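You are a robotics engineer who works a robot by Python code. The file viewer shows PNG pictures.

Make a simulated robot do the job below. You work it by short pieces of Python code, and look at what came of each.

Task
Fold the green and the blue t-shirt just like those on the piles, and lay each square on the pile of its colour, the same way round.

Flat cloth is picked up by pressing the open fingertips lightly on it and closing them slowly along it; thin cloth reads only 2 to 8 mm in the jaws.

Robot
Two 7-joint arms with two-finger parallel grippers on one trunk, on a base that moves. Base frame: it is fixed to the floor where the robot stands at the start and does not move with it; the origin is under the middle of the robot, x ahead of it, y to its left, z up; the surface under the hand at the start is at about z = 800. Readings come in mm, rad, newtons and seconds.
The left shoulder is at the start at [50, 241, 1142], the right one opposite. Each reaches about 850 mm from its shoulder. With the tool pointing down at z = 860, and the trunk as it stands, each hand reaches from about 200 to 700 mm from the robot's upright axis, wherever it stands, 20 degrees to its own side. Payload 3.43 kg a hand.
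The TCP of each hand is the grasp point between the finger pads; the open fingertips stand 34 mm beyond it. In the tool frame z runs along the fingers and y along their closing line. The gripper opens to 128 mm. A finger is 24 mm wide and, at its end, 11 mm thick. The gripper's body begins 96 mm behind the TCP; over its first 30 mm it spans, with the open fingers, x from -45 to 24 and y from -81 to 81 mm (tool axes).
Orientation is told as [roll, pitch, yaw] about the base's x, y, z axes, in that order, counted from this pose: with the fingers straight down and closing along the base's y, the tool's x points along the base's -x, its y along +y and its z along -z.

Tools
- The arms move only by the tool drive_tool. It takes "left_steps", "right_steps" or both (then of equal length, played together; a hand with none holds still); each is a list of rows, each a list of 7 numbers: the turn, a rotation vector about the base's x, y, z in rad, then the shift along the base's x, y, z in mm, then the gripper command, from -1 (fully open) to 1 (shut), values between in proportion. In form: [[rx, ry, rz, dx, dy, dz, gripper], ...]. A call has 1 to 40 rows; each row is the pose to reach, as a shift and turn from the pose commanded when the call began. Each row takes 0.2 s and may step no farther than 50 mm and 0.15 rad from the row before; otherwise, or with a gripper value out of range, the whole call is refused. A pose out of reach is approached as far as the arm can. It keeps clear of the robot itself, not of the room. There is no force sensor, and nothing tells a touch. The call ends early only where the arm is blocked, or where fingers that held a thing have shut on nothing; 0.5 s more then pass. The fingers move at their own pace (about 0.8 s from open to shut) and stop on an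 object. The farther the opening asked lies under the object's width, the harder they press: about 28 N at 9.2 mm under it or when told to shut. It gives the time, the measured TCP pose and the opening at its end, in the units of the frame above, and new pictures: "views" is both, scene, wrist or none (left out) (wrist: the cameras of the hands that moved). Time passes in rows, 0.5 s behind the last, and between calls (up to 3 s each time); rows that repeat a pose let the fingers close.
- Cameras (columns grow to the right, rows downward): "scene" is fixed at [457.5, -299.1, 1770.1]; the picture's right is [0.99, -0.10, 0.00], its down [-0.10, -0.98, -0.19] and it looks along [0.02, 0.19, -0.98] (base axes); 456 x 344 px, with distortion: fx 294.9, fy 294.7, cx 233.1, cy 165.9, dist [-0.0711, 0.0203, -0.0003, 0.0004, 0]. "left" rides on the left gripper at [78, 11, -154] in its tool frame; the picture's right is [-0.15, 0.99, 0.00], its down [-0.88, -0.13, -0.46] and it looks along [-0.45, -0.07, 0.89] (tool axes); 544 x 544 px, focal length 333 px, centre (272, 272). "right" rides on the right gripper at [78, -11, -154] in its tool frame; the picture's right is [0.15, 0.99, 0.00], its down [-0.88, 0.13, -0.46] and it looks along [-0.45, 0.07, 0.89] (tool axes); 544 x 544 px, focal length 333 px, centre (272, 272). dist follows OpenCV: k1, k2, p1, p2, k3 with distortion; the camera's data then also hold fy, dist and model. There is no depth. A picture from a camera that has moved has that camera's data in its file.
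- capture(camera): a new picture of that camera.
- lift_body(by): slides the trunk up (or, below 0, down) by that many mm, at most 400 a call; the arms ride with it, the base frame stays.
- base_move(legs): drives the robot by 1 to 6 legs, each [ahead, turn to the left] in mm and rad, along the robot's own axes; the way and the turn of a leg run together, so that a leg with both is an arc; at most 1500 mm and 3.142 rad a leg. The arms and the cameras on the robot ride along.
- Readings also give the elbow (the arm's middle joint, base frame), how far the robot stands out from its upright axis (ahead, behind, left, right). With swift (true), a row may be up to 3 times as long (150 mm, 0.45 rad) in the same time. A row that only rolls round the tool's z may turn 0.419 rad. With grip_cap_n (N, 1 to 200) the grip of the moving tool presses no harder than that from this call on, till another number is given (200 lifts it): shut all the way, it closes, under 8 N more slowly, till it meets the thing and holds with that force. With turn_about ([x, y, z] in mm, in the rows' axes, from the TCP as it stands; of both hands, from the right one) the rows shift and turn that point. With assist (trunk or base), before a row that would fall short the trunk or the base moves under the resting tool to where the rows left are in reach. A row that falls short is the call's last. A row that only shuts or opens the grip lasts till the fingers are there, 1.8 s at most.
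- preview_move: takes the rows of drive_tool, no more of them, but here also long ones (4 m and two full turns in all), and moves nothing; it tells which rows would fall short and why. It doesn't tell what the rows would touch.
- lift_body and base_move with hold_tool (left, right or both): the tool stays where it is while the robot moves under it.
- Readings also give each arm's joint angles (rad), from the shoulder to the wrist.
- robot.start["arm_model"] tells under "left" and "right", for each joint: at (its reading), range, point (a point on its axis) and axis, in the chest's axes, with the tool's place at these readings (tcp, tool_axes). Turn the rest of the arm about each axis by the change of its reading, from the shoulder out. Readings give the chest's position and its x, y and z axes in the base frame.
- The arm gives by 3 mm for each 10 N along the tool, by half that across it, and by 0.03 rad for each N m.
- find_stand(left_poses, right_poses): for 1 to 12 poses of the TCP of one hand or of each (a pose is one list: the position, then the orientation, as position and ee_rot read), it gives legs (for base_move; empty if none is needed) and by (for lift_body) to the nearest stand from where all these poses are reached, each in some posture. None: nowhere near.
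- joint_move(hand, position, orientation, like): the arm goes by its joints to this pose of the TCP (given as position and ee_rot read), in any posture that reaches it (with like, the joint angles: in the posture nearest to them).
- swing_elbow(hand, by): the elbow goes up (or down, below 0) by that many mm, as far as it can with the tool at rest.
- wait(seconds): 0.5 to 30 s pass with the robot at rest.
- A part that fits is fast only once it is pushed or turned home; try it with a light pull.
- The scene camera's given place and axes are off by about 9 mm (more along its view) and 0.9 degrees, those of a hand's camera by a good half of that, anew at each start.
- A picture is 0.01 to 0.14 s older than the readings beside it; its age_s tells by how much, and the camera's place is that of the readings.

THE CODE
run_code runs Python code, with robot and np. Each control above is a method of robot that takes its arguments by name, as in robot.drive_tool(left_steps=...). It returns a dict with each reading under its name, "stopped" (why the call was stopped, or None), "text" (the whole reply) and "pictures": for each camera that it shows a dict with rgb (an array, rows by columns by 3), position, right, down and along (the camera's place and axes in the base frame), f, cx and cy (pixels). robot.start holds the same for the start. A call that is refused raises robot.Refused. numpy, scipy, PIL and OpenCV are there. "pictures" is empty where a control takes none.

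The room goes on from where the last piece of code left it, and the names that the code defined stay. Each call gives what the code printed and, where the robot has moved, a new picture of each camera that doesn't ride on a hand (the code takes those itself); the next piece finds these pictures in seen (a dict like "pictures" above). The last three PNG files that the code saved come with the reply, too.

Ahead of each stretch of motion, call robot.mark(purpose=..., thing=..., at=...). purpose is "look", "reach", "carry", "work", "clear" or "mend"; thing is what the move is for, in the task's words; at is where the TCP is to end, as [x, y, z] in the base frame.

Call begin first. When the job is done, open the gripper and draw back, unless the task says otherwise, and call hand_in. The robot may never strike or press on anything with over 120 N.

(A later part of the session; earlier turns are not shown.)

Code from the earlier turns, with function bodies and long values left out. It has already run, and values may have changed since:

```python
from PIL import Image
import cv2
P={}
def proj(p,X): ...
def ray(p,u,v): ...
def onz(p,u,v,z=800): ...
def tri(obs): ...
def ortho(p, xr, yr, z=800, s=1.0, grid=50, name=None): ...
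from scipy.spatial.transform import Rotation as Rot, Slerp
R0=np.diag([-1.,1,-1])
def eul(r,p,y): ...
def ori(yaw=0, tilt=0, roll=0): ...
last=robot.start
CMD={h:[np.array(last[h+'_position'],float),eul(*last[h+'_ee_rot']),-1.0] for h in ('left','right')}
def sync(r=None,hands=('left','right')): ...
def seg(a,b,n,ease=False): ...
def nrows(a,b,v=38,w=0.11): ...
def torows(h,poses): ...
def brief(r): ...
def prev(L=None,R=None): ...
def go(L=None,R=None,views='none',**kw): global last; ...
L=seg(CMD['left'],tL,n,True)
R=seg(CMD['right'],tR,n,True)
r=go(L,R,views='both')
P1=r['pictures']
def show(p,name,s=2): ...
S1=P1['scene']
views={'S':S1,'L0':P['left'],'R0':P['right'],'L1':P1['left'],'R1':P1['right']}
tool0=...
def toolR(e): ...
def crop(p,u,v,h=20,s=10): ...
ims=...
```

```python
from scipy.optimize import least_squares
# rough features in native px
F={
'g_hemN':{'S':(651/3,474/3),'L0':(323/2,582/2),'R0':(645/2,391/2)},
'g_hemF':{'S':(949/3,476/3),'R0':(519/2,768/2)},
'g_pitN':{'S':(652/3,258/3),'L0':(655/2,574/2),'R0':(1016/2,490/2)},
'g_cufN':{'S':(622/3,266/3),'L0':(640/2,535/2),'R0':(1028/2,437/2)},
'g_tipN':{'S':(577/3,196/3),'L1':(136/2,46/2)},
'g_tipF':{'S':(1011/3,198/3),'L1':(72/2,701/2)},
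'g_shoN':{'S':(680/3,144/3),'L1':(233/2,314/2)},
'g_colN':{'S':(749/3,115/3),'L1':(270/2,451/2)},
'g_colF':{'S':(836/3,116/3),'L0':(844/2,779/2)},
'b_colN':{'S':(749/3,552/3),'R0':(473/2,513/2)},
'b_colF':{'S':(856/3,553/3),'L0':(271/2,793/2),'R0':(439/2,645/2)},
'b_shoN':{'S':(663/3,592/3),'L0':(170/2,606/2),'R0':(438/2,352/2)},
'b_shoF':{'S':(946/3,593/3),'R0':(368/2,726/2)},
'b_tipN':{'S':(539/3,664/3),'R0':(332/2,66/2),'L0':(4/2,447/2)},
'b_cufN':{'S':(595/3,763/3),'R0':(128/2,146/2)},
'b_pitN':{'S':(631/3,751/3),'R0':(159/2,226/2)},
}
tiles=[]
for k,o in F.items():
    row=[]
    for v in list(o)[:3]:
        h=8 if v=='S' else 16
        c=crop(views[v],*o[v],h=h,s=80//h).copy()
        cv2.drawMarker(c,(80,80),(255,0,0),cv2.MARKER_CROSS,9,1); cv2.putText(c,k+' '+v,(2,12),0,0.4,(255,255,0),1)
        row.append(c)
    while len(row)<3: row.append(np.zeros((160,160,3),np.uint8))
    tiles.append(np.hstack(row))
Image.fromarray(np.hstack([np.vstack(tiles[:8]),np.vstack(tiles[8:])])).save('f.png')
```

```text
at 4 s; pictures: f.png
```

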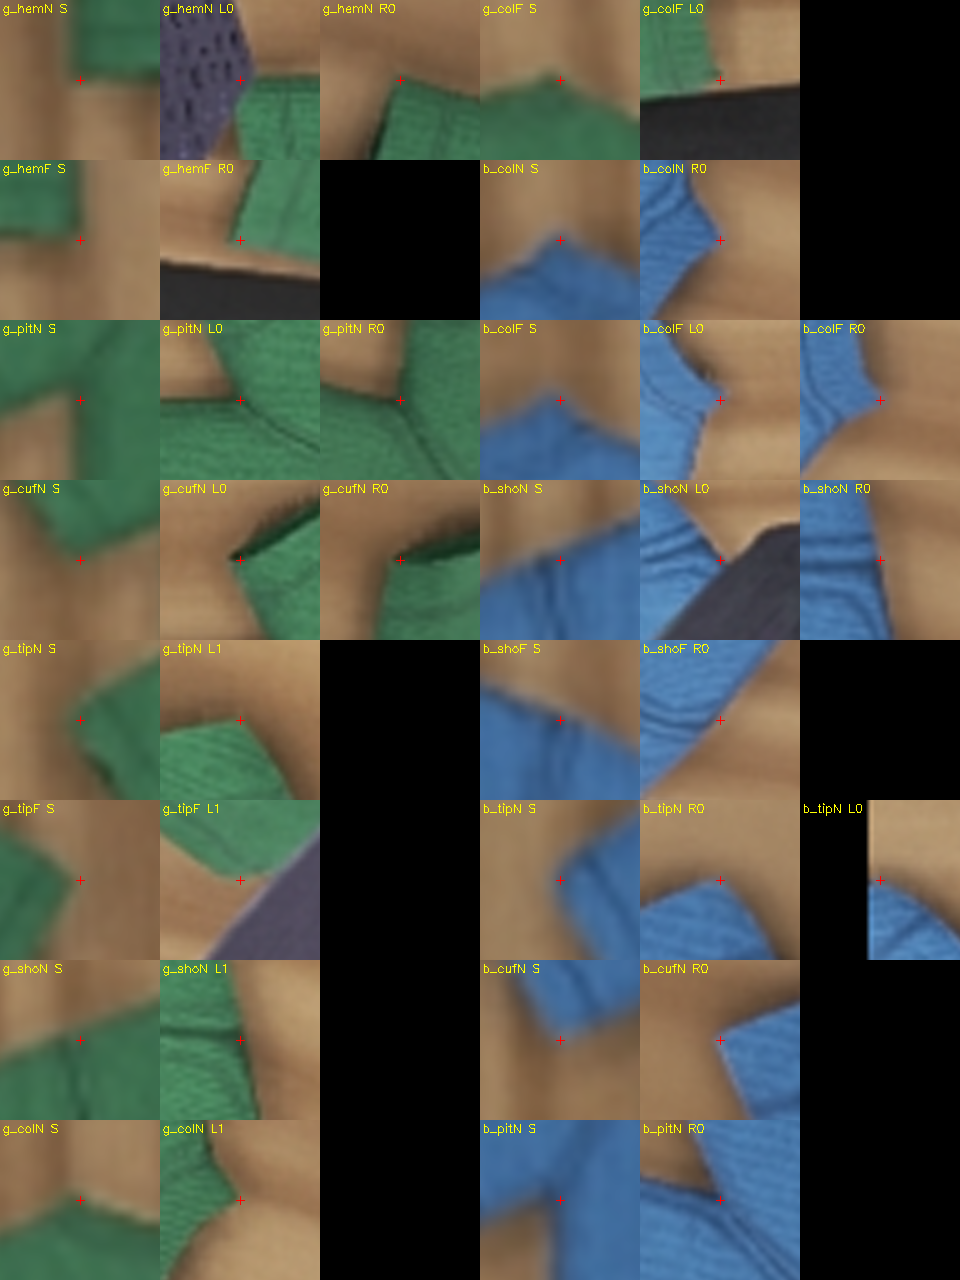

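```python
FING={'L':{(12,-64):(153.9,256.3),(-12,-64):(164.8,289.9),(12,64):(372.1,228.3),(-12,64):(372.4,264.3)},
      'R':{(12,-64):(158.9,212.1),(-12,-64):(159,249.9),(12,64):(384.5,245.5),(-12,64):(372.8,279.9)}}
LINES={
 'tabN':(-4,{'S':[(505/3,0),(481/3,400/3),(453/3,1030/3)],'L0':[(0,329/2),(544/2,318/2),(1087/2,301/2)],'R0':[(712/2,0),(1087/2,134/2)],'L1':[(512/2,0),(1087/2,318/2)],'R1':[(266/2,0),(0,240/2)]}),
 'bN':(0,{'S':[(631/3,800/3),(628/3,1028/3)],'R0':[(0,182/2),(150/2,223/2)],'R1':[(635/2,197/2),(955/2,0)]}),
 'bF':(0,{'S':[(981/3,800/3),(991/3,1028/3)],'R1':[(890/2,569/2),(1087/2,494/2)]}),
}
def camfix(p,d):
    # d: shift (right,down,along) and small rotation in camera axes
    A=np.stack([p['right'],p['down'],p['along']],1)
    B=A@Rot.from_rotvec(d[3:]).as_matrix()
    q=dict(p);q['position']=p['position']+A@d[:3];q['right'],q['down'],q['along']=B.T
    return q
keys=list(F)
def unpack(x):
    return {'S':x[0:6],'L':x[6:12],'R':x[12:18]},x[18],x[19:22],x[22:22+2*len(keys)].reshape(-1,2),x[22+2*len(keys):].reshape(-1,2)
def res(x):
    D,z,fg,pts,ln=unpack(x); C={k:camfix(v,D[k[0]]) for k,v in views.items()}; out=[]
    for k,pt in zip(keys,pts):
        for v,uv in F[k].items(): out+=list((proj(C[v],[pt[0],pt[1],z])-uv)/(0.6 if v=='S' else 0.9))
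    for (k,(dz,o)),l in zip(LINES.items(),ln):
        for v,uvs in o.items():
            for uv in uvs:
                X=onz(C[v],*uv,z+dz); out.append((X[0]-l[0]-l[1]*X[1])/2)
    for h in 'LR':
        pos,e=tool0[h+'0'];Rm=toolR(e)
        for (a,b),uv in FING[h].items():
            out+=list((proj(C[h+'0'],np.array(pos)+Rm@[np.sign(a)*(12+fg[0]),np.sign(b)*(64+fg[1]),34+fg[2]])-uv)/0.8)
    out+=list(D['S']/[6,6,9,.01,.01,.01]);out+=list(D['L']/[3,3,4,.006,.006,.006]);out+=list(D['R']/[3,3,4,.006,.006,.006]);out+=list(fg/[1,2,1.5])
    return np.array(out)
x0=np.r_[np.zeros(18),818,np.zeros(3),np.concatenate([onz(S1,*F[k]['S'],818)[:2] for k in keys]),250,.11,420,.11,780,.11]
sol=least_squares(res,x0,loss='soft_l1',x_scale='jac')
D,zc,fg,pts,ln=unpack(sol.x)
np.set_printoptions(precision=3,suppress=True,linewidth=150)
print(D,zc,fg,ln,np.sqrt(np.mean(sol.fun**2)),np.abs(sol.fun).max())
print('sd z',np.sqrt(np.linalg.inv(sol.jac.T@sol.jac)[18,18]))
for k,p in zip(keys,pts): print(k,p)
print(sol.fun)
```

```text
{'S': array([ 2.574, -3.1  , 14.629,  0.001,  0.004,  0.006]), 'L': array([ 4.261, -4.897, -0.131,  0.013,  0.005, -0.008]), 'R': array([ 0.283, -1.288,  4.47 , -0.   ,  0.002, -0.003])} 803.7333894144997 [-0.257  1.724 -1.145] [[245.996   0.112]
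 [423.192   0.11 ]
 [784.314   0.098]] 0.7415975820711966 3.893926718877765
sd z 3.6669501522351284
g_hemN [432.897 -75.616]
g_hemF [ 761.301 -112.097]
g_pitN [460.672 184.319]
g_cufN [425.073 175.269]
g_tipN [377.105 268.03 ]
g_tipF [894.527 210.918]
g_shoN [505.923 326.613]
g_colN [595.873 358.161]
g_colF [701.311 344.645]
b_colN [ 531.902 -173.622]
b_colF [ 645.849 -187.888]
b_shoN [ 432.839 -205.277]
b_shoF [ 735.491 -239.683]
b_tipN [ 293.514 -270.313]
b_cufN [ 345.318 -378.247]
b_pitN [ 382.98  -366.833]
[-0.192  0.043 -0.181  0.531  0.223 -0.127 -0.156 -0.76  -0.532  0.005  0.334 -1.388 -0.397 -0.05  -0.071 -0.228  0.504 -0.149 -0.37  -0.148  0.25
 -0.009 -0.709  1.365  0.21   0.26   0.557  1.7    1.001 -0.552 -0.805  0.092 -0.091  0.36   0.231 -0.339 -0.1   -0.182  0.35   0.205  0.137 -0.325
  0.789 -0.007  0.1   -0.459 -0.012  0.265  0.127 -0.344  0.023  0.236 -0.251 -0.586 -2.276 -2.112  0.14   3.894 -0.944 -0.816 -0.778  0.693 -0.293
  0.982  0.44  -0.024 -0.062  0.349  0.644  0.808  0.421 -0.263 -0.008 -0.881 -0.378  0.004 -0.473  0.292 -0.061 -1.56  -0.255 -0.871  0.491  1.118
  0.203  0.432  0.066  0.107  0.362 -0.079 -0.021 -0.117  0.114 -0.244  0.54  -0.537  1.023 -1.029 -0.077  0.296 -0.175  0.119  0.38  -0.454  0.276
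 -0.194  0.153  0.49   0.176  0.587 -0.497 -0.791 -0.09  -0.567  0.429 -0.517  1.625  0.067  0.354  0.583  1.42  -1.632 -0.033  2.23   0.779 -1.279
  0.094 -0.429  1.118 -0.079  0.331 -0.515 -0.257  0.862 -0.763]
at 4 s; pictures: none, as the robot has not moved
```

```python
CAL={'scene':D['S'].copy(),'left':D['L'].copy(),'right':D['R'].copy()}
def fix(pics): return {k:camfix(v,CAL[k]) for k,v in pics.items()}
TH=-np.arctan(0.111)
EU=np.array([np.cos(TH),np.sin(TH),0]);EV=np.array([-np.sin(TH),np.cos(TH),0]);EZ=np.array([0,0,1.])
def W(u,v,z=0): return u*EU+v*EV+z*EZ
def T(X): X=np.asarray(X,float); return np.array([X[:2]@EU[:2],X[:2]@EV[:2]]+([X[2]] if len(X)>2 else []))
def tcam(p):
    M=np.stack([EU,EV,EZ]);q=dict(p)
    for k in ('position','right','down','along'): q[k]=M@p[k]
    return q
C1=fix(P1);C0=fix(P)
for k,p in zip(keys,pts): print(k,T(p))
print('b hemN',T(onz(C1['right'],633/2,199/2,803)), 'b hemF', T(onz(C1['right'],868/2,575/2,803)))
print('pile corner',tri([(C1['left'],452/2,442/2),(C1['scene'],688/3,9/3),(C0['left'],1065/2,636/2)]))
ortho(tcam(C1['scene']),(150,1050),(-650,620),z=803,name='o1.png');
ortho(tcam(C1['left']),(300,800),(350,850),z=845,s=2,name='o2.png');
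ortho(tcam(C1['right']),(300,800),(-1050,-550),z=845,s=2,name='o3.png');
print(np.degrees(TH))
```

```text
g_hemN [438.597 -27.396]
g_hemF [769.021 -27.424]
g_pitN [437.526 234.017]
g_cufN [403.142 221.095]
g_tipN [345.233 307.997]
g_tipF [865.798 308.317]
g_shoN [466.802 380.434]
g_colN [552.722 421.713]
g_colF [659.008 419.911]
b_colN [ 547.81  -113.881]
b_colF [ 662.635 -115.49 ]
b_shoN [ 452.844 -156.272]
b_shoF [ 757.444 -157.079]
b_tipN [ 321.544 -236.282]
b_cufN [ 384.939 -337.842]
b_pitN [ 421.112 -322.342]
b hemN [ 422.061 -610.814  803.   ] b hemF [ 788.433 -563.059  803.   ]
pile corner (array([534.446, 483.115, 842.927]), [array([ 0.1, -0. ]), array([0. , 0.2]), array([0.6, 0.3])])
-6.3339031080783865
at 4 s; pictures: o1.png, o2.png, o3.png
```

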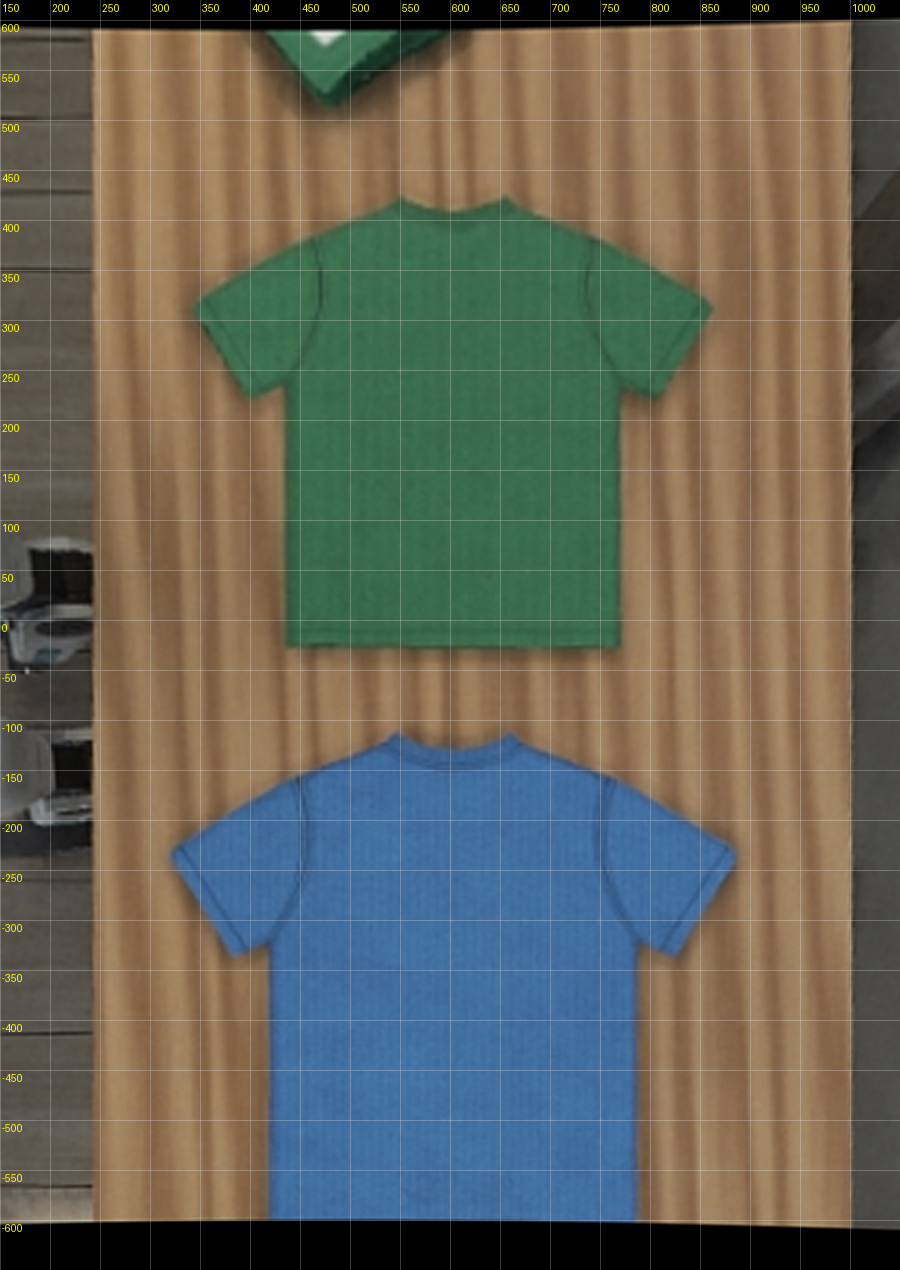

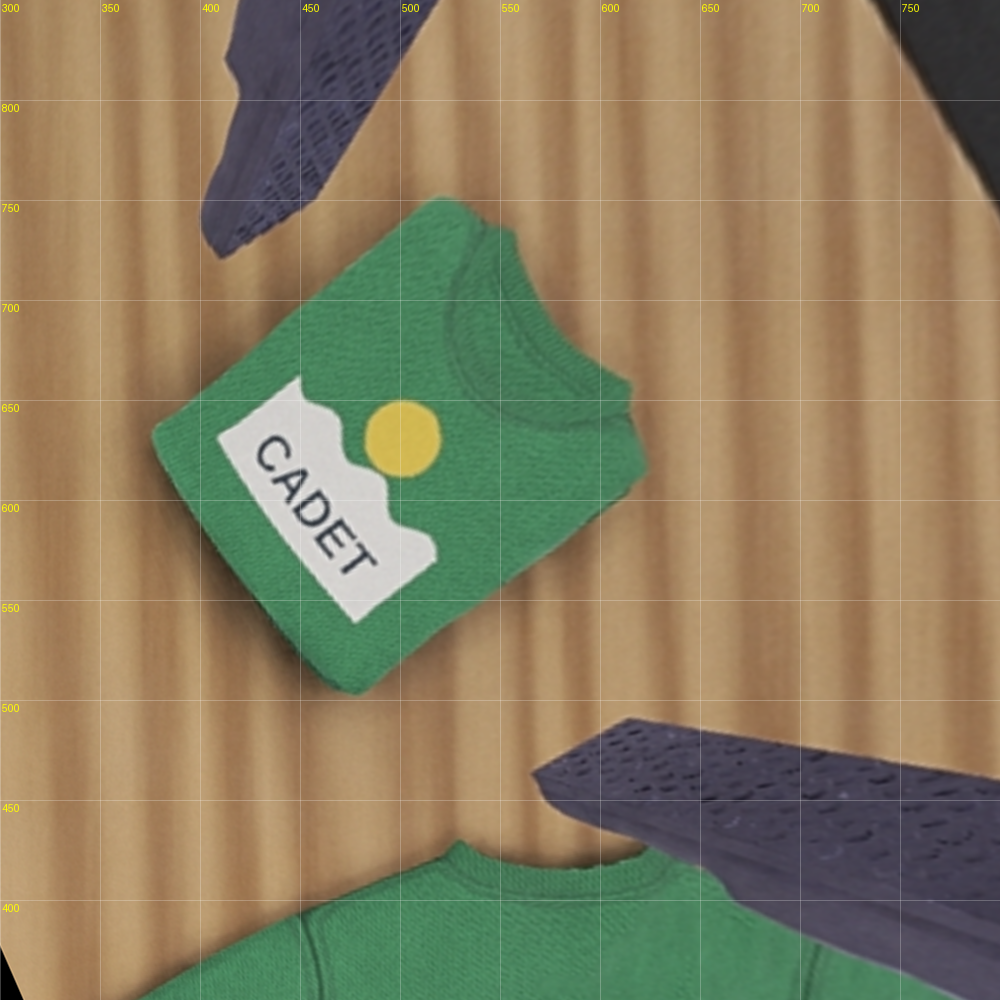

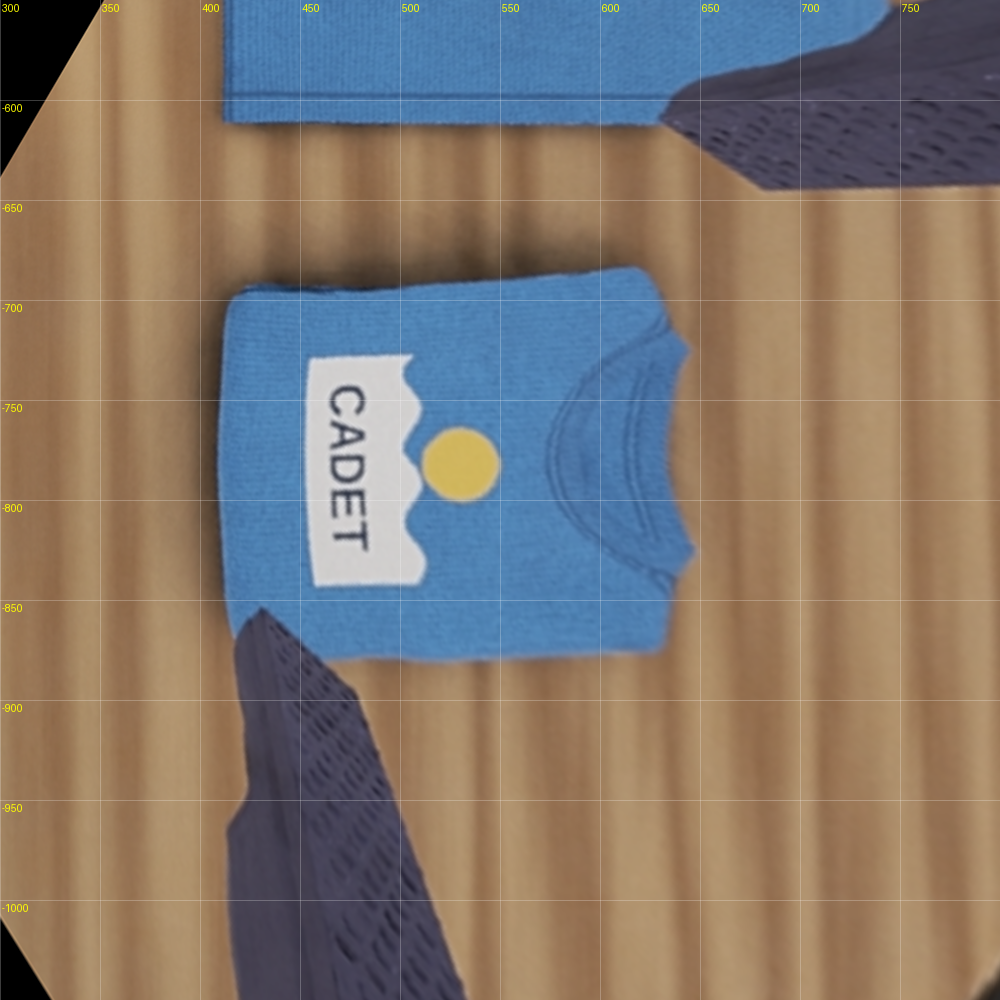

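```python
a=cv2.resize(S1['rgb'][60:240,0:180],None,fx=6,fy=6,interpolation=cv2.INTER_CUBIC)
Image.fromarray(a).save('a.png')
b=cv2.resize(P['left']['rgb'][0:170,0:340],None,fx=4,fy=4,interpolation=cv2.INTER_CUBIC)
Image.fromarray(b).save('b.png')
c=np.hstack([cv2.resize(S1['rgb'][0:30,200:280],None,fx=8,fy=8,interpolation=cv2.INTER_CUBIC),cv2.resize(P['left']['rgb'][270:350,480:544],None,fx=3,fy=3,interpolation=cv2.INTER_CUBIC)])
Image.fromarray(c).save('c.png')
for nm,uv in [('teal front',(343,440)),('chest front',(275,400)),('thighR outer',(370,632)),('wheel',(400,667))]:
    print(nm,[onz(C1['scene'],uv[0]/3,uv[1]/3,z).round() for z in (100,500,700,800,900,1000,1100)])
print([onz(C0['left'],300/2,92/2,z).round() for z in (700,800,900,1000,1100)])
```

```text
teal front [array([-180.,  219.,  100.]), array([-25.,  96., 500.]), array([ 52.,  34., 700.]), array([ 91.,   3., 800.]), array([130., -28., 900.]), array([ 168.,  -59., 1000.]), array([ 207.,  -90., 1100.])]
chest front [array([-314.,  317.,  100.]), array([-127.,  170.,  500.]), array([-34.,  96., 700.]), array([ 13.,  59., 800.]), array([ 60.,  22., 900.]), array([ 107.,  -15., 1000.]), array([ 154.,  -52., 1100.])]
thighR outer [array([-141., -158.,  100.]), array([   4., -191.,  500.]), array([  77., -207.,  700.]), array([ 113., -216.,  800.]), array([ 150., -224.,  900.]), array([ 186., -232., 1000.]), array([ 222., -240., 1100.])]
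wheel [array([ -87., -229.,  100.]), array([  45., -245.,  500.]), array([ 111., -252.,  700.]), array([ 144., -256.,  800.]), array([ 177., -260.,  900.]), array([ 210., -264., 1000.]), array([ 243., -268., 1100.])]
[array([ 98., -26., 700.]), array([116.,   2., 800.]), array([134.,  31., 900.]), array([ 152.,   60., 1000.]), array([ 170.,   88., 1100.])]
at 4 s; pictures: a.png, b.png, c.png
```

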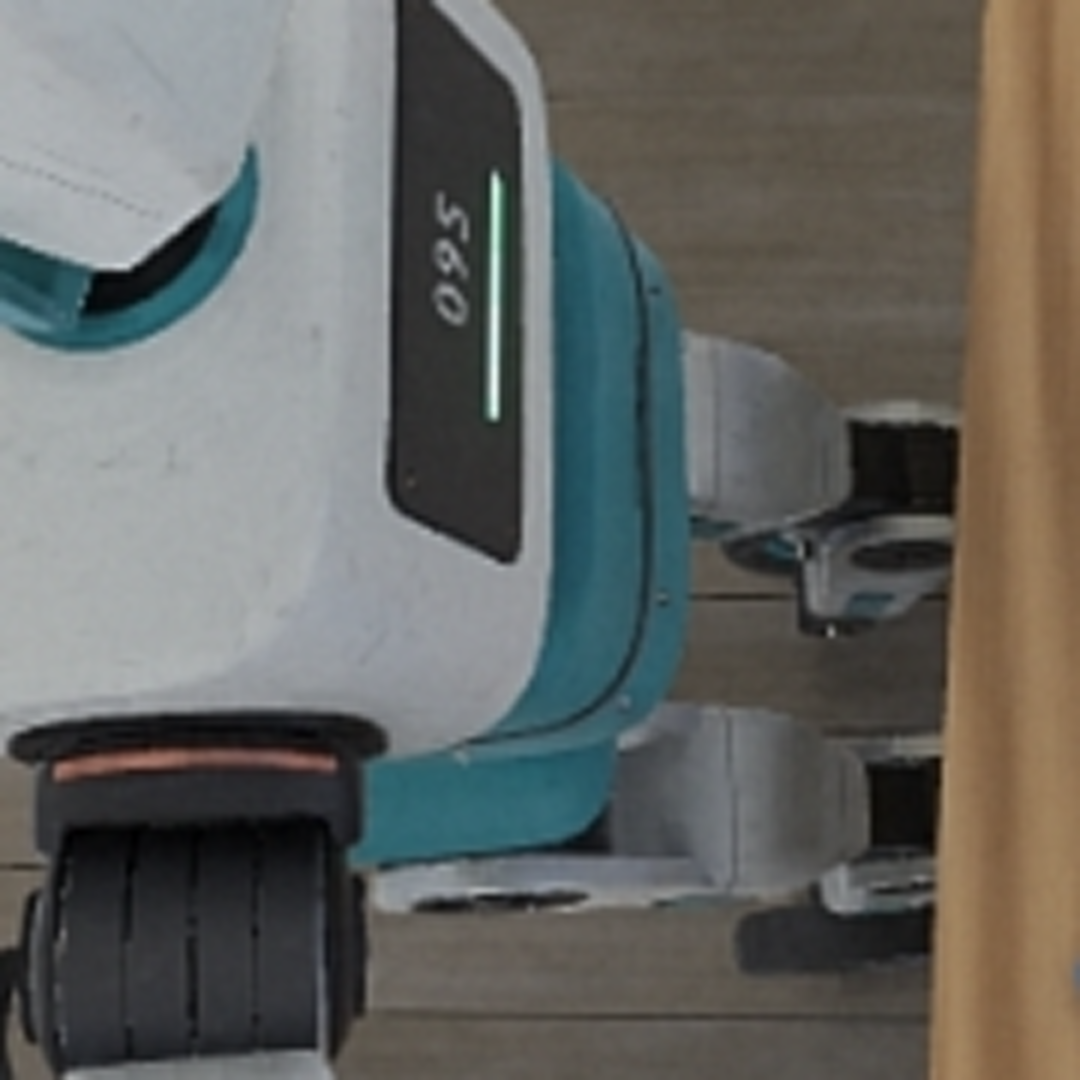

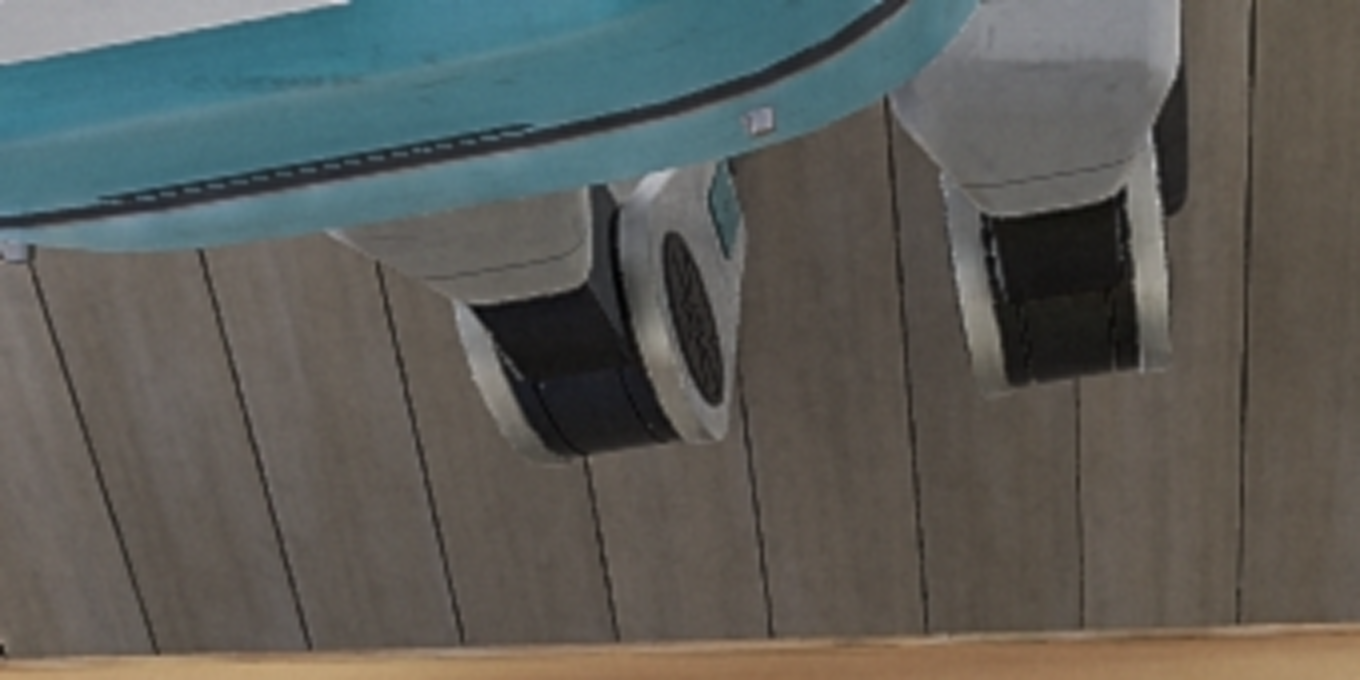

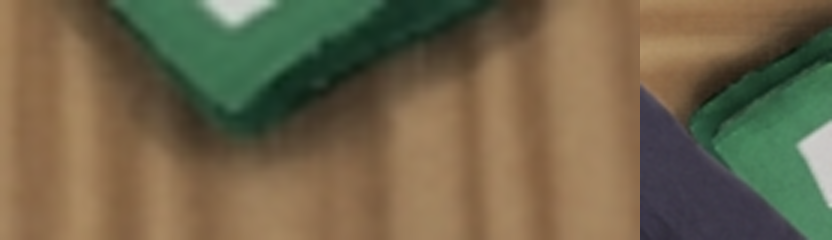

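```python
THD=np.degrees(TH)
def G(w): return 1-2*w/128
def tori(yaw,lu=0,lv=0):
    # yaw in table axes; wrist leans by lu towards +u and by lv towards +v (degrees)
    return Rot.from_rotvec(EV*np.radians(lu))*Rot.from_rotvec(-EU*np.radians(lv))*eul(0,0,np.radians(yaw)+TH)
def tip(u,v,z,o,w):
    # pose whose fingertip centre is at table point (u,v,z)
    return [W(u,v,z)+o.apply([0,0,34]),o,G(w)]
def tipof(r,h):
    return T(np.array(r[h+'_position'])-eul(*r[h+'_ee_rot']).apply([0,0,34]))
oL,oR=tori(90),tori(-90)
Lp=[tip(378,303,850,oL,44),tip(378,303,800,oL,44),tip(245,303,825,oL,0),tip(380,303,910,oL,0),tip(489,303,815,tori(90,20),0)]
Rp=[tip(463,-10,850,oR,36),tip(463,-10,800,oR,36),tip(340,-10,815,oR,0),tip(380,-10,840,oR,0),tip(408,-10,815,tori(-90,20),0)]
prev(Lp,Rp);
```

```text
every row is in reach
at 4 s; pictures: scene
```

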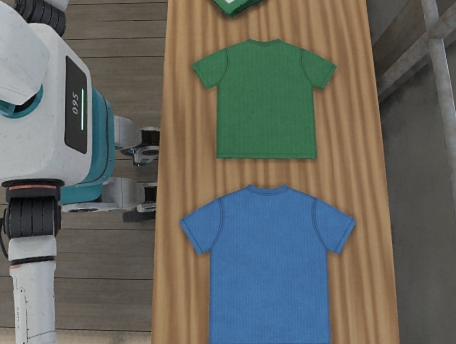

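```python
def line(h,t,n=None,ease=True,**k):
    return seg(CMD[h],t,n or nrows(CMD[h],t,**k),ease)
def both(tL,tR,ease=True,**k):
    n=max(nrows(CMD['left'],tL,**k),nrows(CMD['right'],tR,**k))
    return seg(CMD['left'],tL,n,ease),seg(CMD['right'],tR,n,ease)
L,R=both(Lp[0],Rp[0]); k=int(len(L)*0.42); print(len(L),k)
robot.mark(purpose='reach',thing='green t-shirt, near sleeve and hem corner',at=list(Lp[1][0]))
r=go(L[:k],R[:k],views='wrist'); C2=fix(r['pictures'])
r=go(L[k:],R[k:],views='both'); C3=fix(r['pictures']); r3=r
show(C2['left'],'a.png');show(C2['right'],'b.png')
Image.fromarray(np.hstack([C3['left']['rgb'],C3['right']['rgb']])).resize((1632,816),Image.LANCZOS).save('c.png')
```

```text
19 7
t 5.5 stopped None
  left [435.6, 425.9, 1034.7] [-0.7 -3.3 44.5] w 100.0 q [1.906, 1.253, -1.58, 1.698, -1.477, 1.833, -1.915] el [159.0, 529.0, 1181.0]
  right [379.6, -486.3, 1033.9] [  1.2  -8.1 -62.3] w 96.8 q [2.367, 1.475, -2.012, 1.852, -1.546, 1.85, -1.71] el [89.0, -548.0, 1171.0]
  base [-0.7, 0.4, 0.001] chest [-0.2, -0.2, 1142.9] [-313.0, 88.0]
t 8.6 stopped None
  left [409.2, 259.6, 883.5] [ 0.   0.  83.6] w 43.2 q [1.653, 1.026, -1.747, 2.012, -1.576, 1.457, -0.702] el [227.0, 496.0, 1153.0]
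  right [459.0, -60.3, 884.3] [  0.   -0.2 -96.5] w 36.0 q [1.881, 0.297, -2.042, 1.628, -1.276, 1.196, -0.255] el [340.0, -315.0, 1226.0]
  base [-0.7, 0.4, 0.001] chest [-0.0, 0.1, 1142.3] [-313.0, 88.0]
at 9 s; pictures: scene, a.png, b.png, c.png
```

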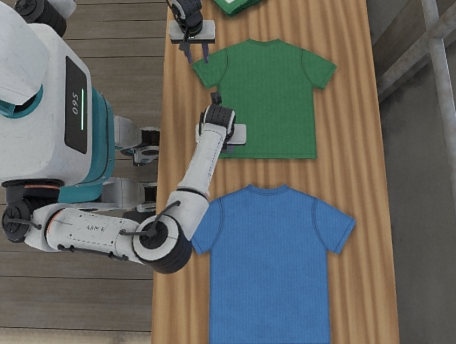

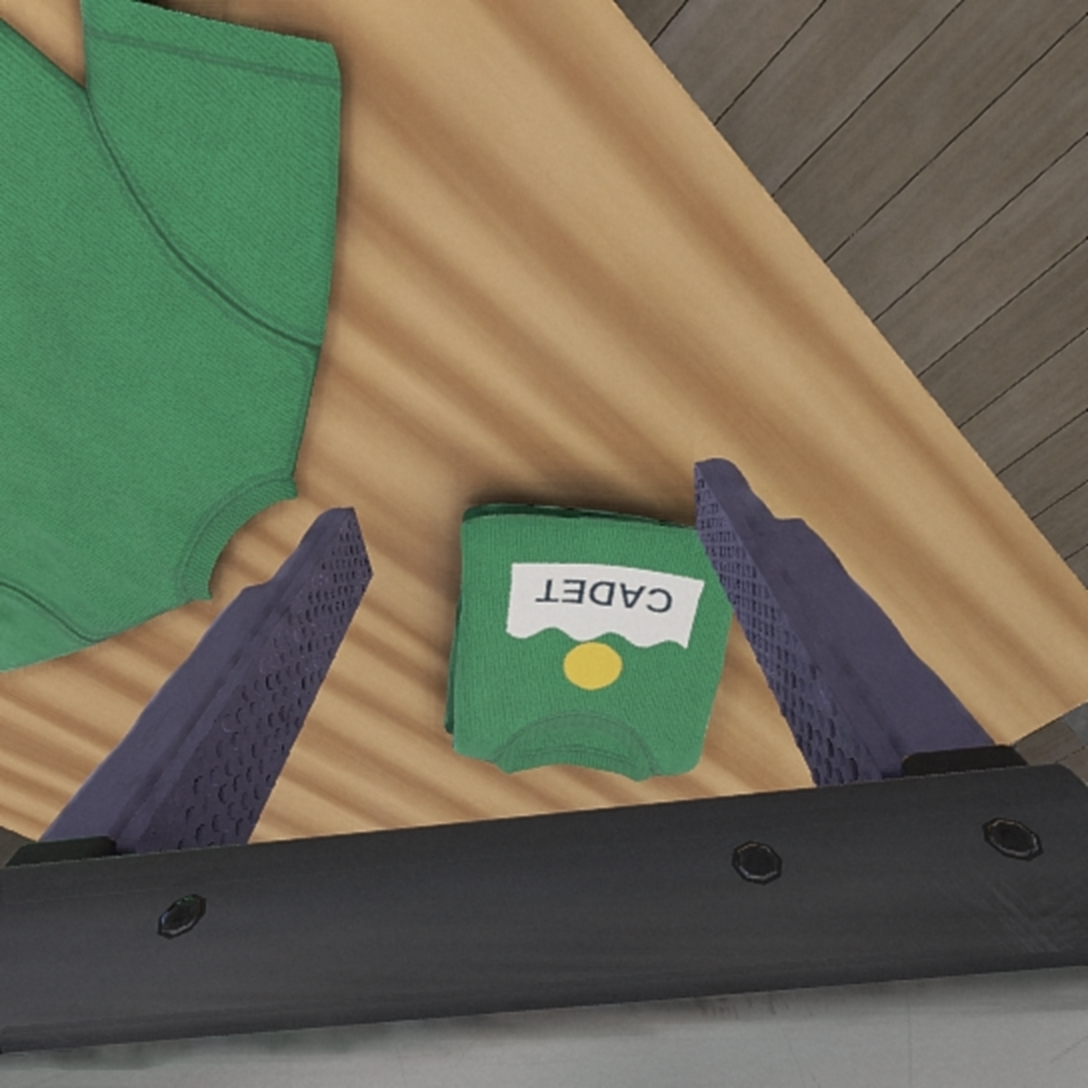

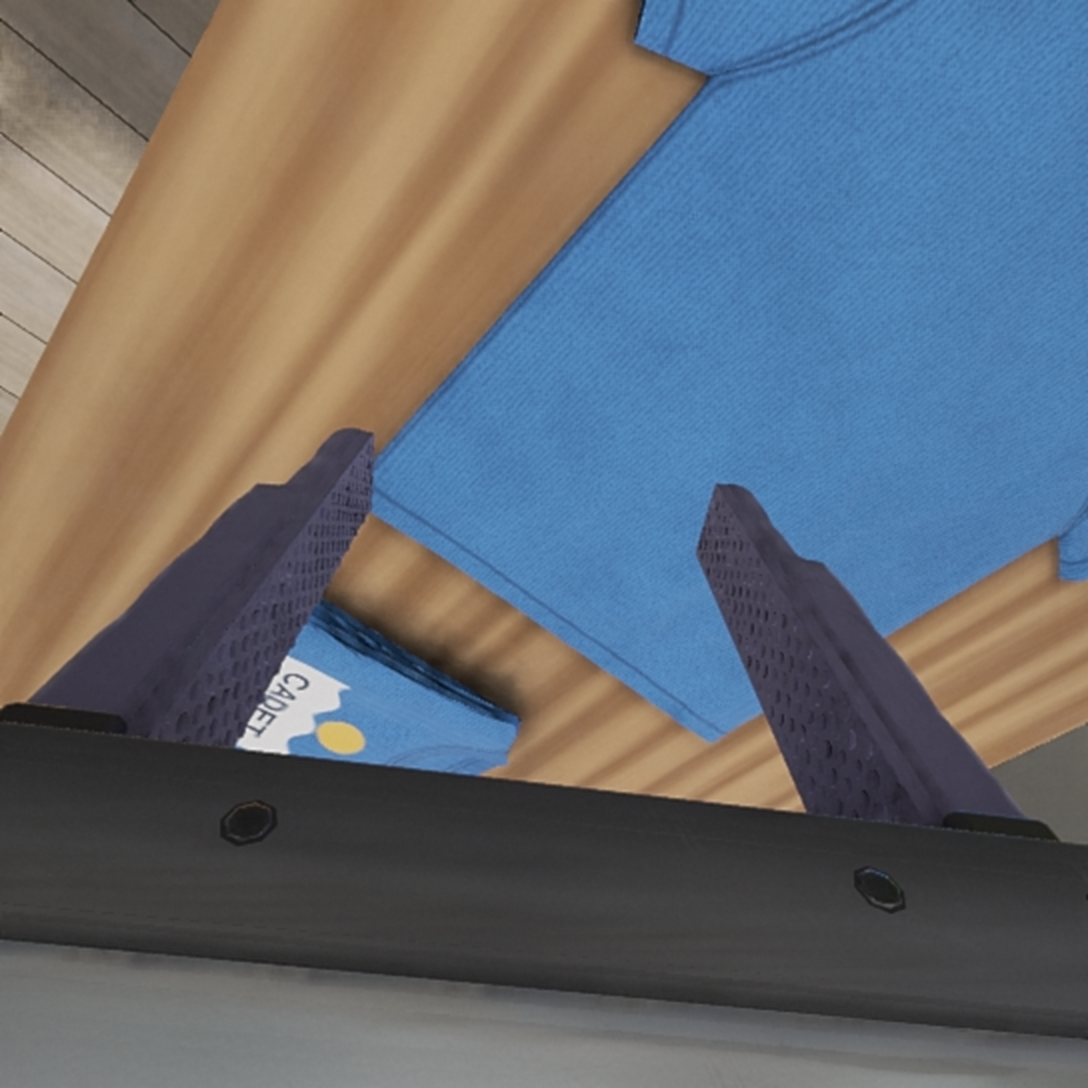

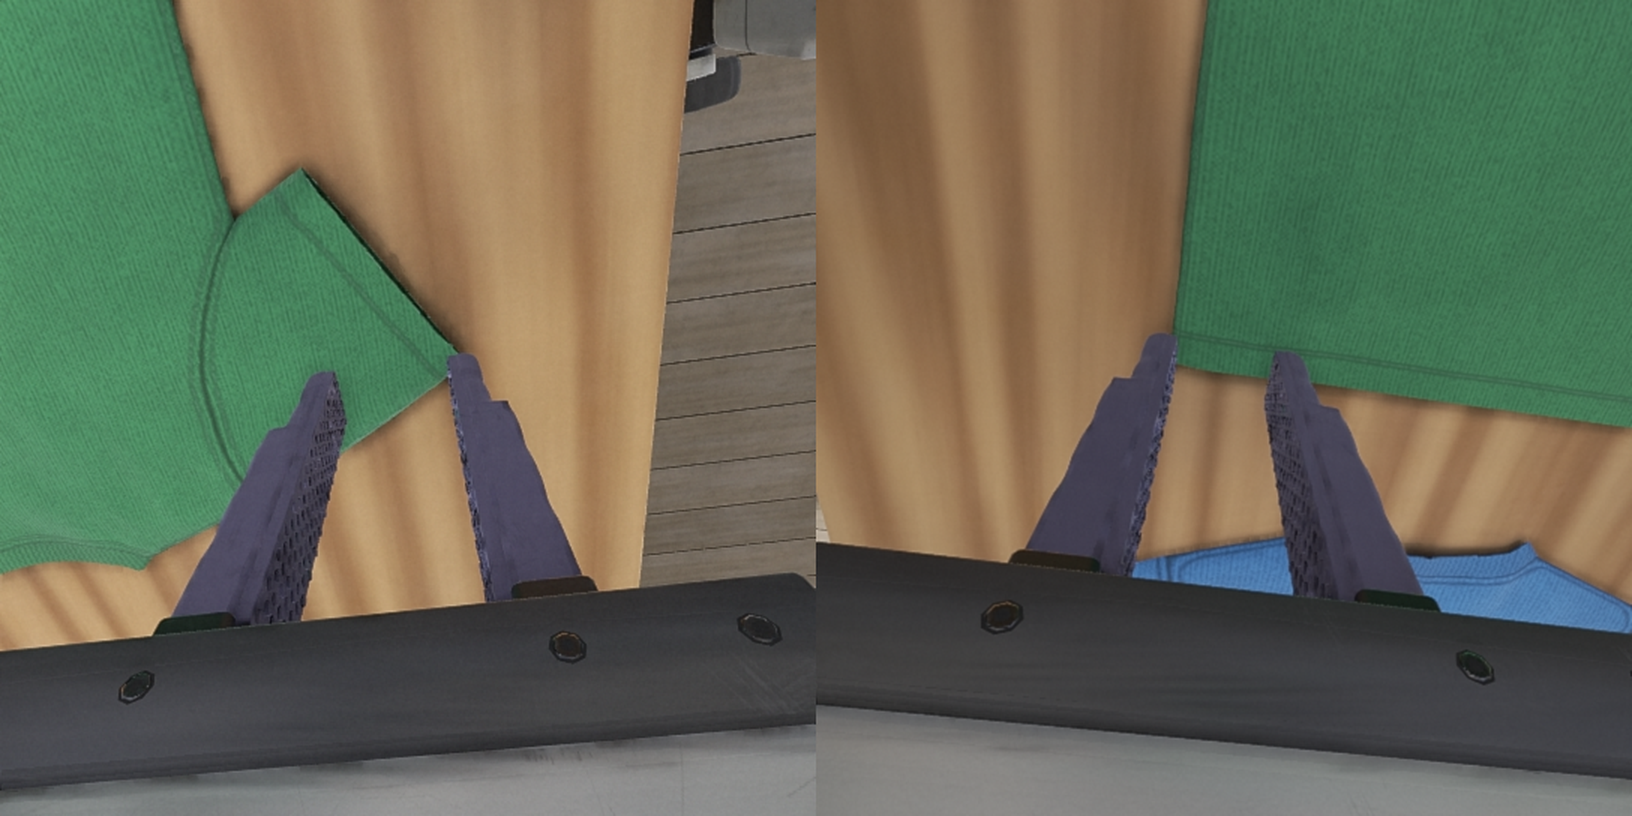

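```python
views={'S':C1['scene'],'L0':C0['left'],'R0':C0['right'],'L1':C1['left'],'R1':C1['right'],'L2':C2['left'],'R2':C2['right'],'L3':C3['left'],'R3':C3['right']}
D0={k:v.copy() for k,v in D.items()}
F['g_pitN'].update({'L2':(87/2,93/2),'L3':(234/1.5,217/1.5)})
F['g_cufN'].update({'L3':(303/1.5,168/1.5)})
F['g_tipN'].update({'L2':(336/2,46/2)})
F['g_shoN'].update({'L2':(322/2,347/2)})
F['g_colN'].update({'L2':(297/2,497/2),'L3':(144/1.5,571/1.5)})
F['g_colF'].update({'L2':(211/2,599/2)})
F['b_colF'].update({'R3':((1529-816)/1.5,543/1.5)})
F['b_cufN'].update({'R2':(634/2,41/2)})
F['b_pitN'].update({'R2':(707/2,75/2)})
F['b_pitF']={'S':(980/3,749/3),'R2':(1059/2,536/2)}
F['b_hemF']={'R2':(709/2,743/2)}
del F['b_shoF']
LINES['tabN'][1].update({'L2':[(612/2,0),(1087/2,571/2)],'R2':[(214/2,0),(0,437/2)],'L3':[(692/1.5,0),(641/1.5,580/1.5)]})
LINES['gN']=(0,{'S':[(652/3,280/3),(651/3,460/3)],'L0':[(345/2,581/2),(640/2,574/2)],'R0':[(660/2,395/2),(1000/2,486/2)],'L3':[(174/1.5,0),(228/1.5,200/1.5)],'R3':[((1207-816)/1.5,0),((1176-816)/1.5,320/1.5)]})
keys=list(F)
def res(x):
    D,z,fg,pts,ln=unpack(x); C={k:camfix(v,D[k[0]]) for k,v in views.items()}; out=[]
    for k,pt in zip(keys,pts):
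        for v,uv in F[k].items(): out+=list((proj(C[v],[pt[0],pt[1],z])-uv)/(0.6 if v=='S' else 1.0))
    for (k,(dz,o)),l in zip(LINES.items(),ln):
        for v,uvs in o.items():
            for uv in uvs:
                X=onz(C[v],*uv,z+dz); out.append((X[0]-l[0]-l[1]*X[1])/1.5)
    for h in 'LR':
        pos,e=tool0[h+'0'];Rm=toolR(e)
        for (a,b),uv in FING[h].items():
            out+=list((proj(C[h+'0'],np.array(pos)+Rm@[np.sign(a)*(12+fg[0]),np.sign(b)*(64+fg[1]),34+fg[2]])-uv)/0.8)
    out+=list((D['S']+D0['S'])/[6,6,9,.01,.01,.01]);out+=list((D['L']+D0['L'])/[3,3,4,.006,.006,.006]);out+=list((D['R']+D0['R'])/[3,3,4,.006,.006,.006]);out+=list(fg/[1,2,1.])
    return np.array(out)
x0=np.r_[np.zeros(18),804,np.zeros(3),np.concatenate([onz(views[list(F[k])[0]],*list(F[k].values())[0],804)[:2] for k in keys]),250,.11,420,.11,780,.11,440,.11]
sol=least_squares(res,x0,loss='soft_l1',x_scale='jac')
D,zc,fg,pts,ln=unpack(sol.x)
print(D,zc,fg,ln,np.sqrt(np.mean(sol.fun**2)),np.abs(sol.fun).max())
print('sd z',np.sqrt(np.linalg.inv(sol.jac.T@sol.jac)[18,18]))
for k,p in zip(keys,pts): print(k,T(p))
V={k:camfix(v,D[k[0]]) for k,v in views.items()}
CAL={'scene':D0['S']+D['S'],'left':D0['L']+D['L'],'right':D0['R']+D['R']}
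def tt(obs):
    X,e=tri([(V[k],u/2,v/2) for k,u,v in obs]); return T(X).round(1),np.abs(e).max()
print('green dot',tt([('L1',565,519),('L2',593,665)]))
print('green print',tt([('L1',452,442),('L2',512,563)]),tt([('L1',627,403),('L2',704,580)]))
print('green collar',tt([('L1',537,648),('L2',507,773)]),tt([('L1',662,623),('L2',646,780)]))
print('green corners',tt([('L1',480,638),('L2',456,751)]),tt([('L1',701,597),('L2',696,768)]),tt([('L1',400,423),('L2',463,521)]))
print('blue dot',tt([('R1',487,488),('R2',340,738)]), 'print',tt([('R1',493,368),('R2',288,657)]),tt([('R1',536,430),('R2',351,687)]),'corner',tt([('R1',664,523),('R2',519,723)]))
```

```text
{'S': array([-0.348,  0.286,  2.391,  0.   ,  0.002, -0.001]), 'L': array([-0.511, -0.254,  3.553, -0.   ,  0.002,  0.002]), 'R': array([-0.149, -0.361,  4.325,  0.   ,  0.   , -0.   ])} 800.330253061947 [-0.465  0.513 -0.858] [[247.613   0.112]
 [424.267   0.109]
 [786.821   0.099]
 [442.318   0.107]] 0.8142304853468131 3.5934960688121578
sd z 2.2995631863527217
g_hemN [439.942 -27.004]
g_hemF [770.432 -27.053]
g_pitN [439.088 234.447]
g_cufN [404.473 220.014]
g_tipN [346.198 310.92 ]
g_tipF [867.084 309.602]
g_shoN [466.891 382.14 ]
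g_colN [553.807 423.505]
g_colF [661.493 421.382]
b_colN [ 548.979 -113.409]
b_colF [ 664.373 -114.648]
b_shoN [ 454.273 -155.801]
b_tipN [ 322.974 -235.524]
b_cufN [ 386.899 -336.665]
b_pitN [ 421.733 -321.674]
b_pitF [ 790.687 -322.895]
b_hemF [ 788.665 -619.402]
green dot (array([506.7, 634.6, 832.9]), np.float64(0.1))
green print (array([480.5, 540.2, 838.5]), np.float64(0.4)) (array([411.7, 635.7, 835.4]), np.float64(0.1))
green collar (array([628.8, 664.8, 826.9]), np.float64(0.0)) (array([563.6, 746.6, 828.3]), np.float64(0.9))
green corners (array([628.2, 615.7, 837.2]), np.float64(0.3)) (array([526.4, 759.8, 833.2]), np.float64(1.0)) (array([486.3, 504.3, 824.2]), np.float64(0.2))
blue dot (array([ 535.5, -785.4,  835.1]), np.float64(0.1)) print (array([ 458.9, -729.4,  840.5]), np.float64(0.4)) (array([ 509.9, -729. ,  837.8]), np.float64(0.7)) corner (array([ 634.2, -688.6,  824.5]), np.float64(0.5))
at 9 s; pictures: none, as the robot has not moved
```

```python
def tips(r=None):
    r=r or last
    for h in ('left','right'):
        c=T(CMD[h][0]-CMD[h][1].apply([0,0,34]))
        print(h,'tip',tipof(r,h).round(1),'cmd',c.round(1),'w',r[h+'_grip_width'])
def wrists(r,name='w.png',s=1.5):
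    p=r['pictures']; ims=[p[h]['rgb'] for h in ('left','right') if h in p]
    im=np.hstack(ims); Image.fromarray(im).resize((int(im.shape[1]*s),int(im.shape[0]*s)),Image.LANCZOS).save(name)
tips()
tL=tip(379,304,797,oL,44);tR=tip(464,-10,797,oR,36)
L=[tip(379,304,z,oL,44) for z in (832,815,805,800,797)];R=[tip(464,-10,z,oR,36) for z in (832,815,805,800,797)]
r=go(L,R,views='wrist');tips();wrists(r)
```

```text
left tip [378.1 303.2 849.5] cmd [378. 303. 850.] w 43.2
right tip [462.9  -9.4 850.3] cmd [463. -10. 850.] w 36.0
t 10.0 stopped None
  left [410.4, 260.3, 836.5] [-0.1  0.  83.6] w 43.2 q [1.553, 1.009, -1.785, 1.977, -1.672, 1.363, -0.702] el [232.0, 493.0, 1135.0]
  right [459.9, -61.1, 835.4] [  0.4  -0.2 -96.5] w 36.0 q [1.789, 0.272, -2.091, 1.599, -1.358, 1.119, -0.236] el [348.0, -308.0, 1199.0]
  base [-0.7, 0.4, 0.001] chest [-1.5, -0.3, 1142.7] [-313.0, 88.0]
left tip [379.2 304.  802.5] cmd [379. 304. 797.] w 43.2
right tip [464.1 -10.1 801.4] cmd [464. -10. 797.] w 36.0
at 10 s; pictures: scene, w.png
```

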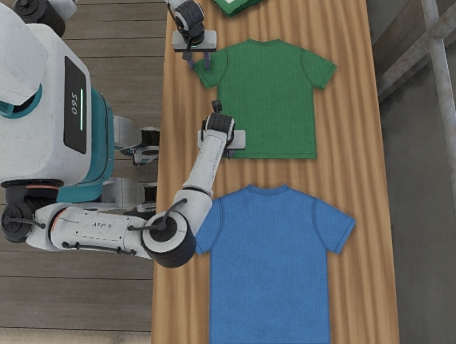

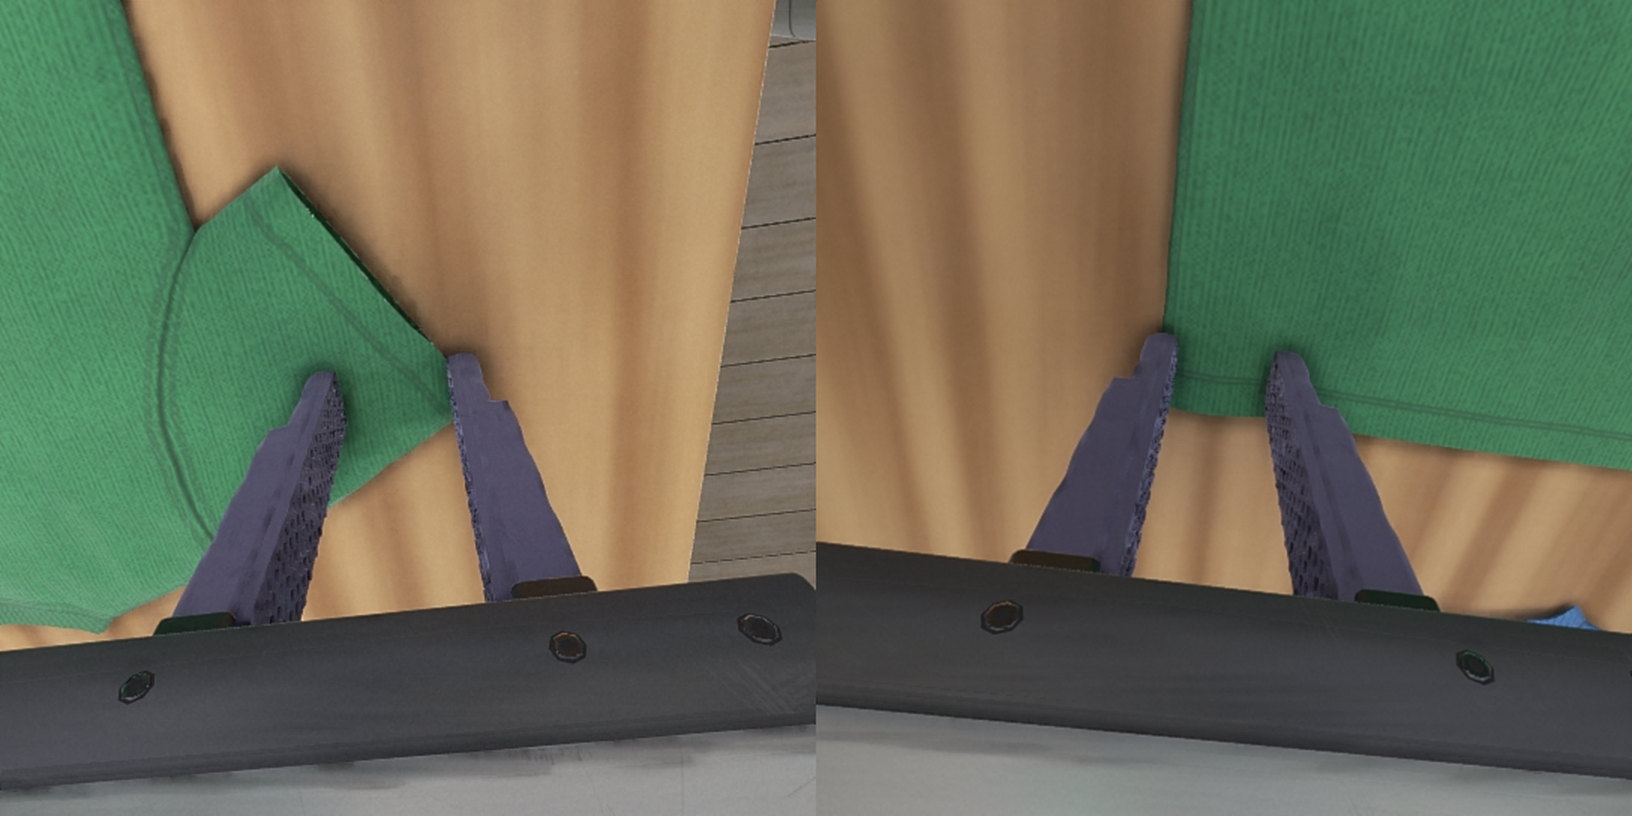

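```python
robot.mark(purpose='work',thing='green t-shirt, pinch the near side',at=list(tL[0]))
wl=list(np.linspace(44,4,9)[1:])+[0,0,0]; wr=list(np.linspace(36,4,9)[1:])+[0,0,0]
L=[tip(379,304,799.5,oL,w) for w in wl];R=[tip(464,-10,799.3,oR,w) for w in wr]
r=go(L,R,views='wrist');tips();wrists(r)
```

```text
t 19.0 stopped None
  left [410.7, 260.0, 836.8] [-0.5  0.3 83.5] w 4.4 q [1.552, 1.016, -1.782, 1.984, -1.676, 1.358, -0.703] el [230.0, 494.0, 1135.0]
  right [460.4, -60.6, 835.7] [  0.4  -0.1 -96.2] w 4.0 q [1.798, 0.269, -2.1, 1.6, -1.349, 1.11, -0.241] el [348.0, -307.0, 1201.0]
  base [-0.7, 0.4, 0.001] chest [-0.7, -0.2, 1142.8] [-313.0, 88.0]
left tip [379.8 303.6 802.8] cmd [379.  304.  799.5] w 4.4
right tip [464.5  -9.5 801.7] cmd [464.  -10.  799.3] w 4.0
at 19 s; pictures: scene, w.png
```

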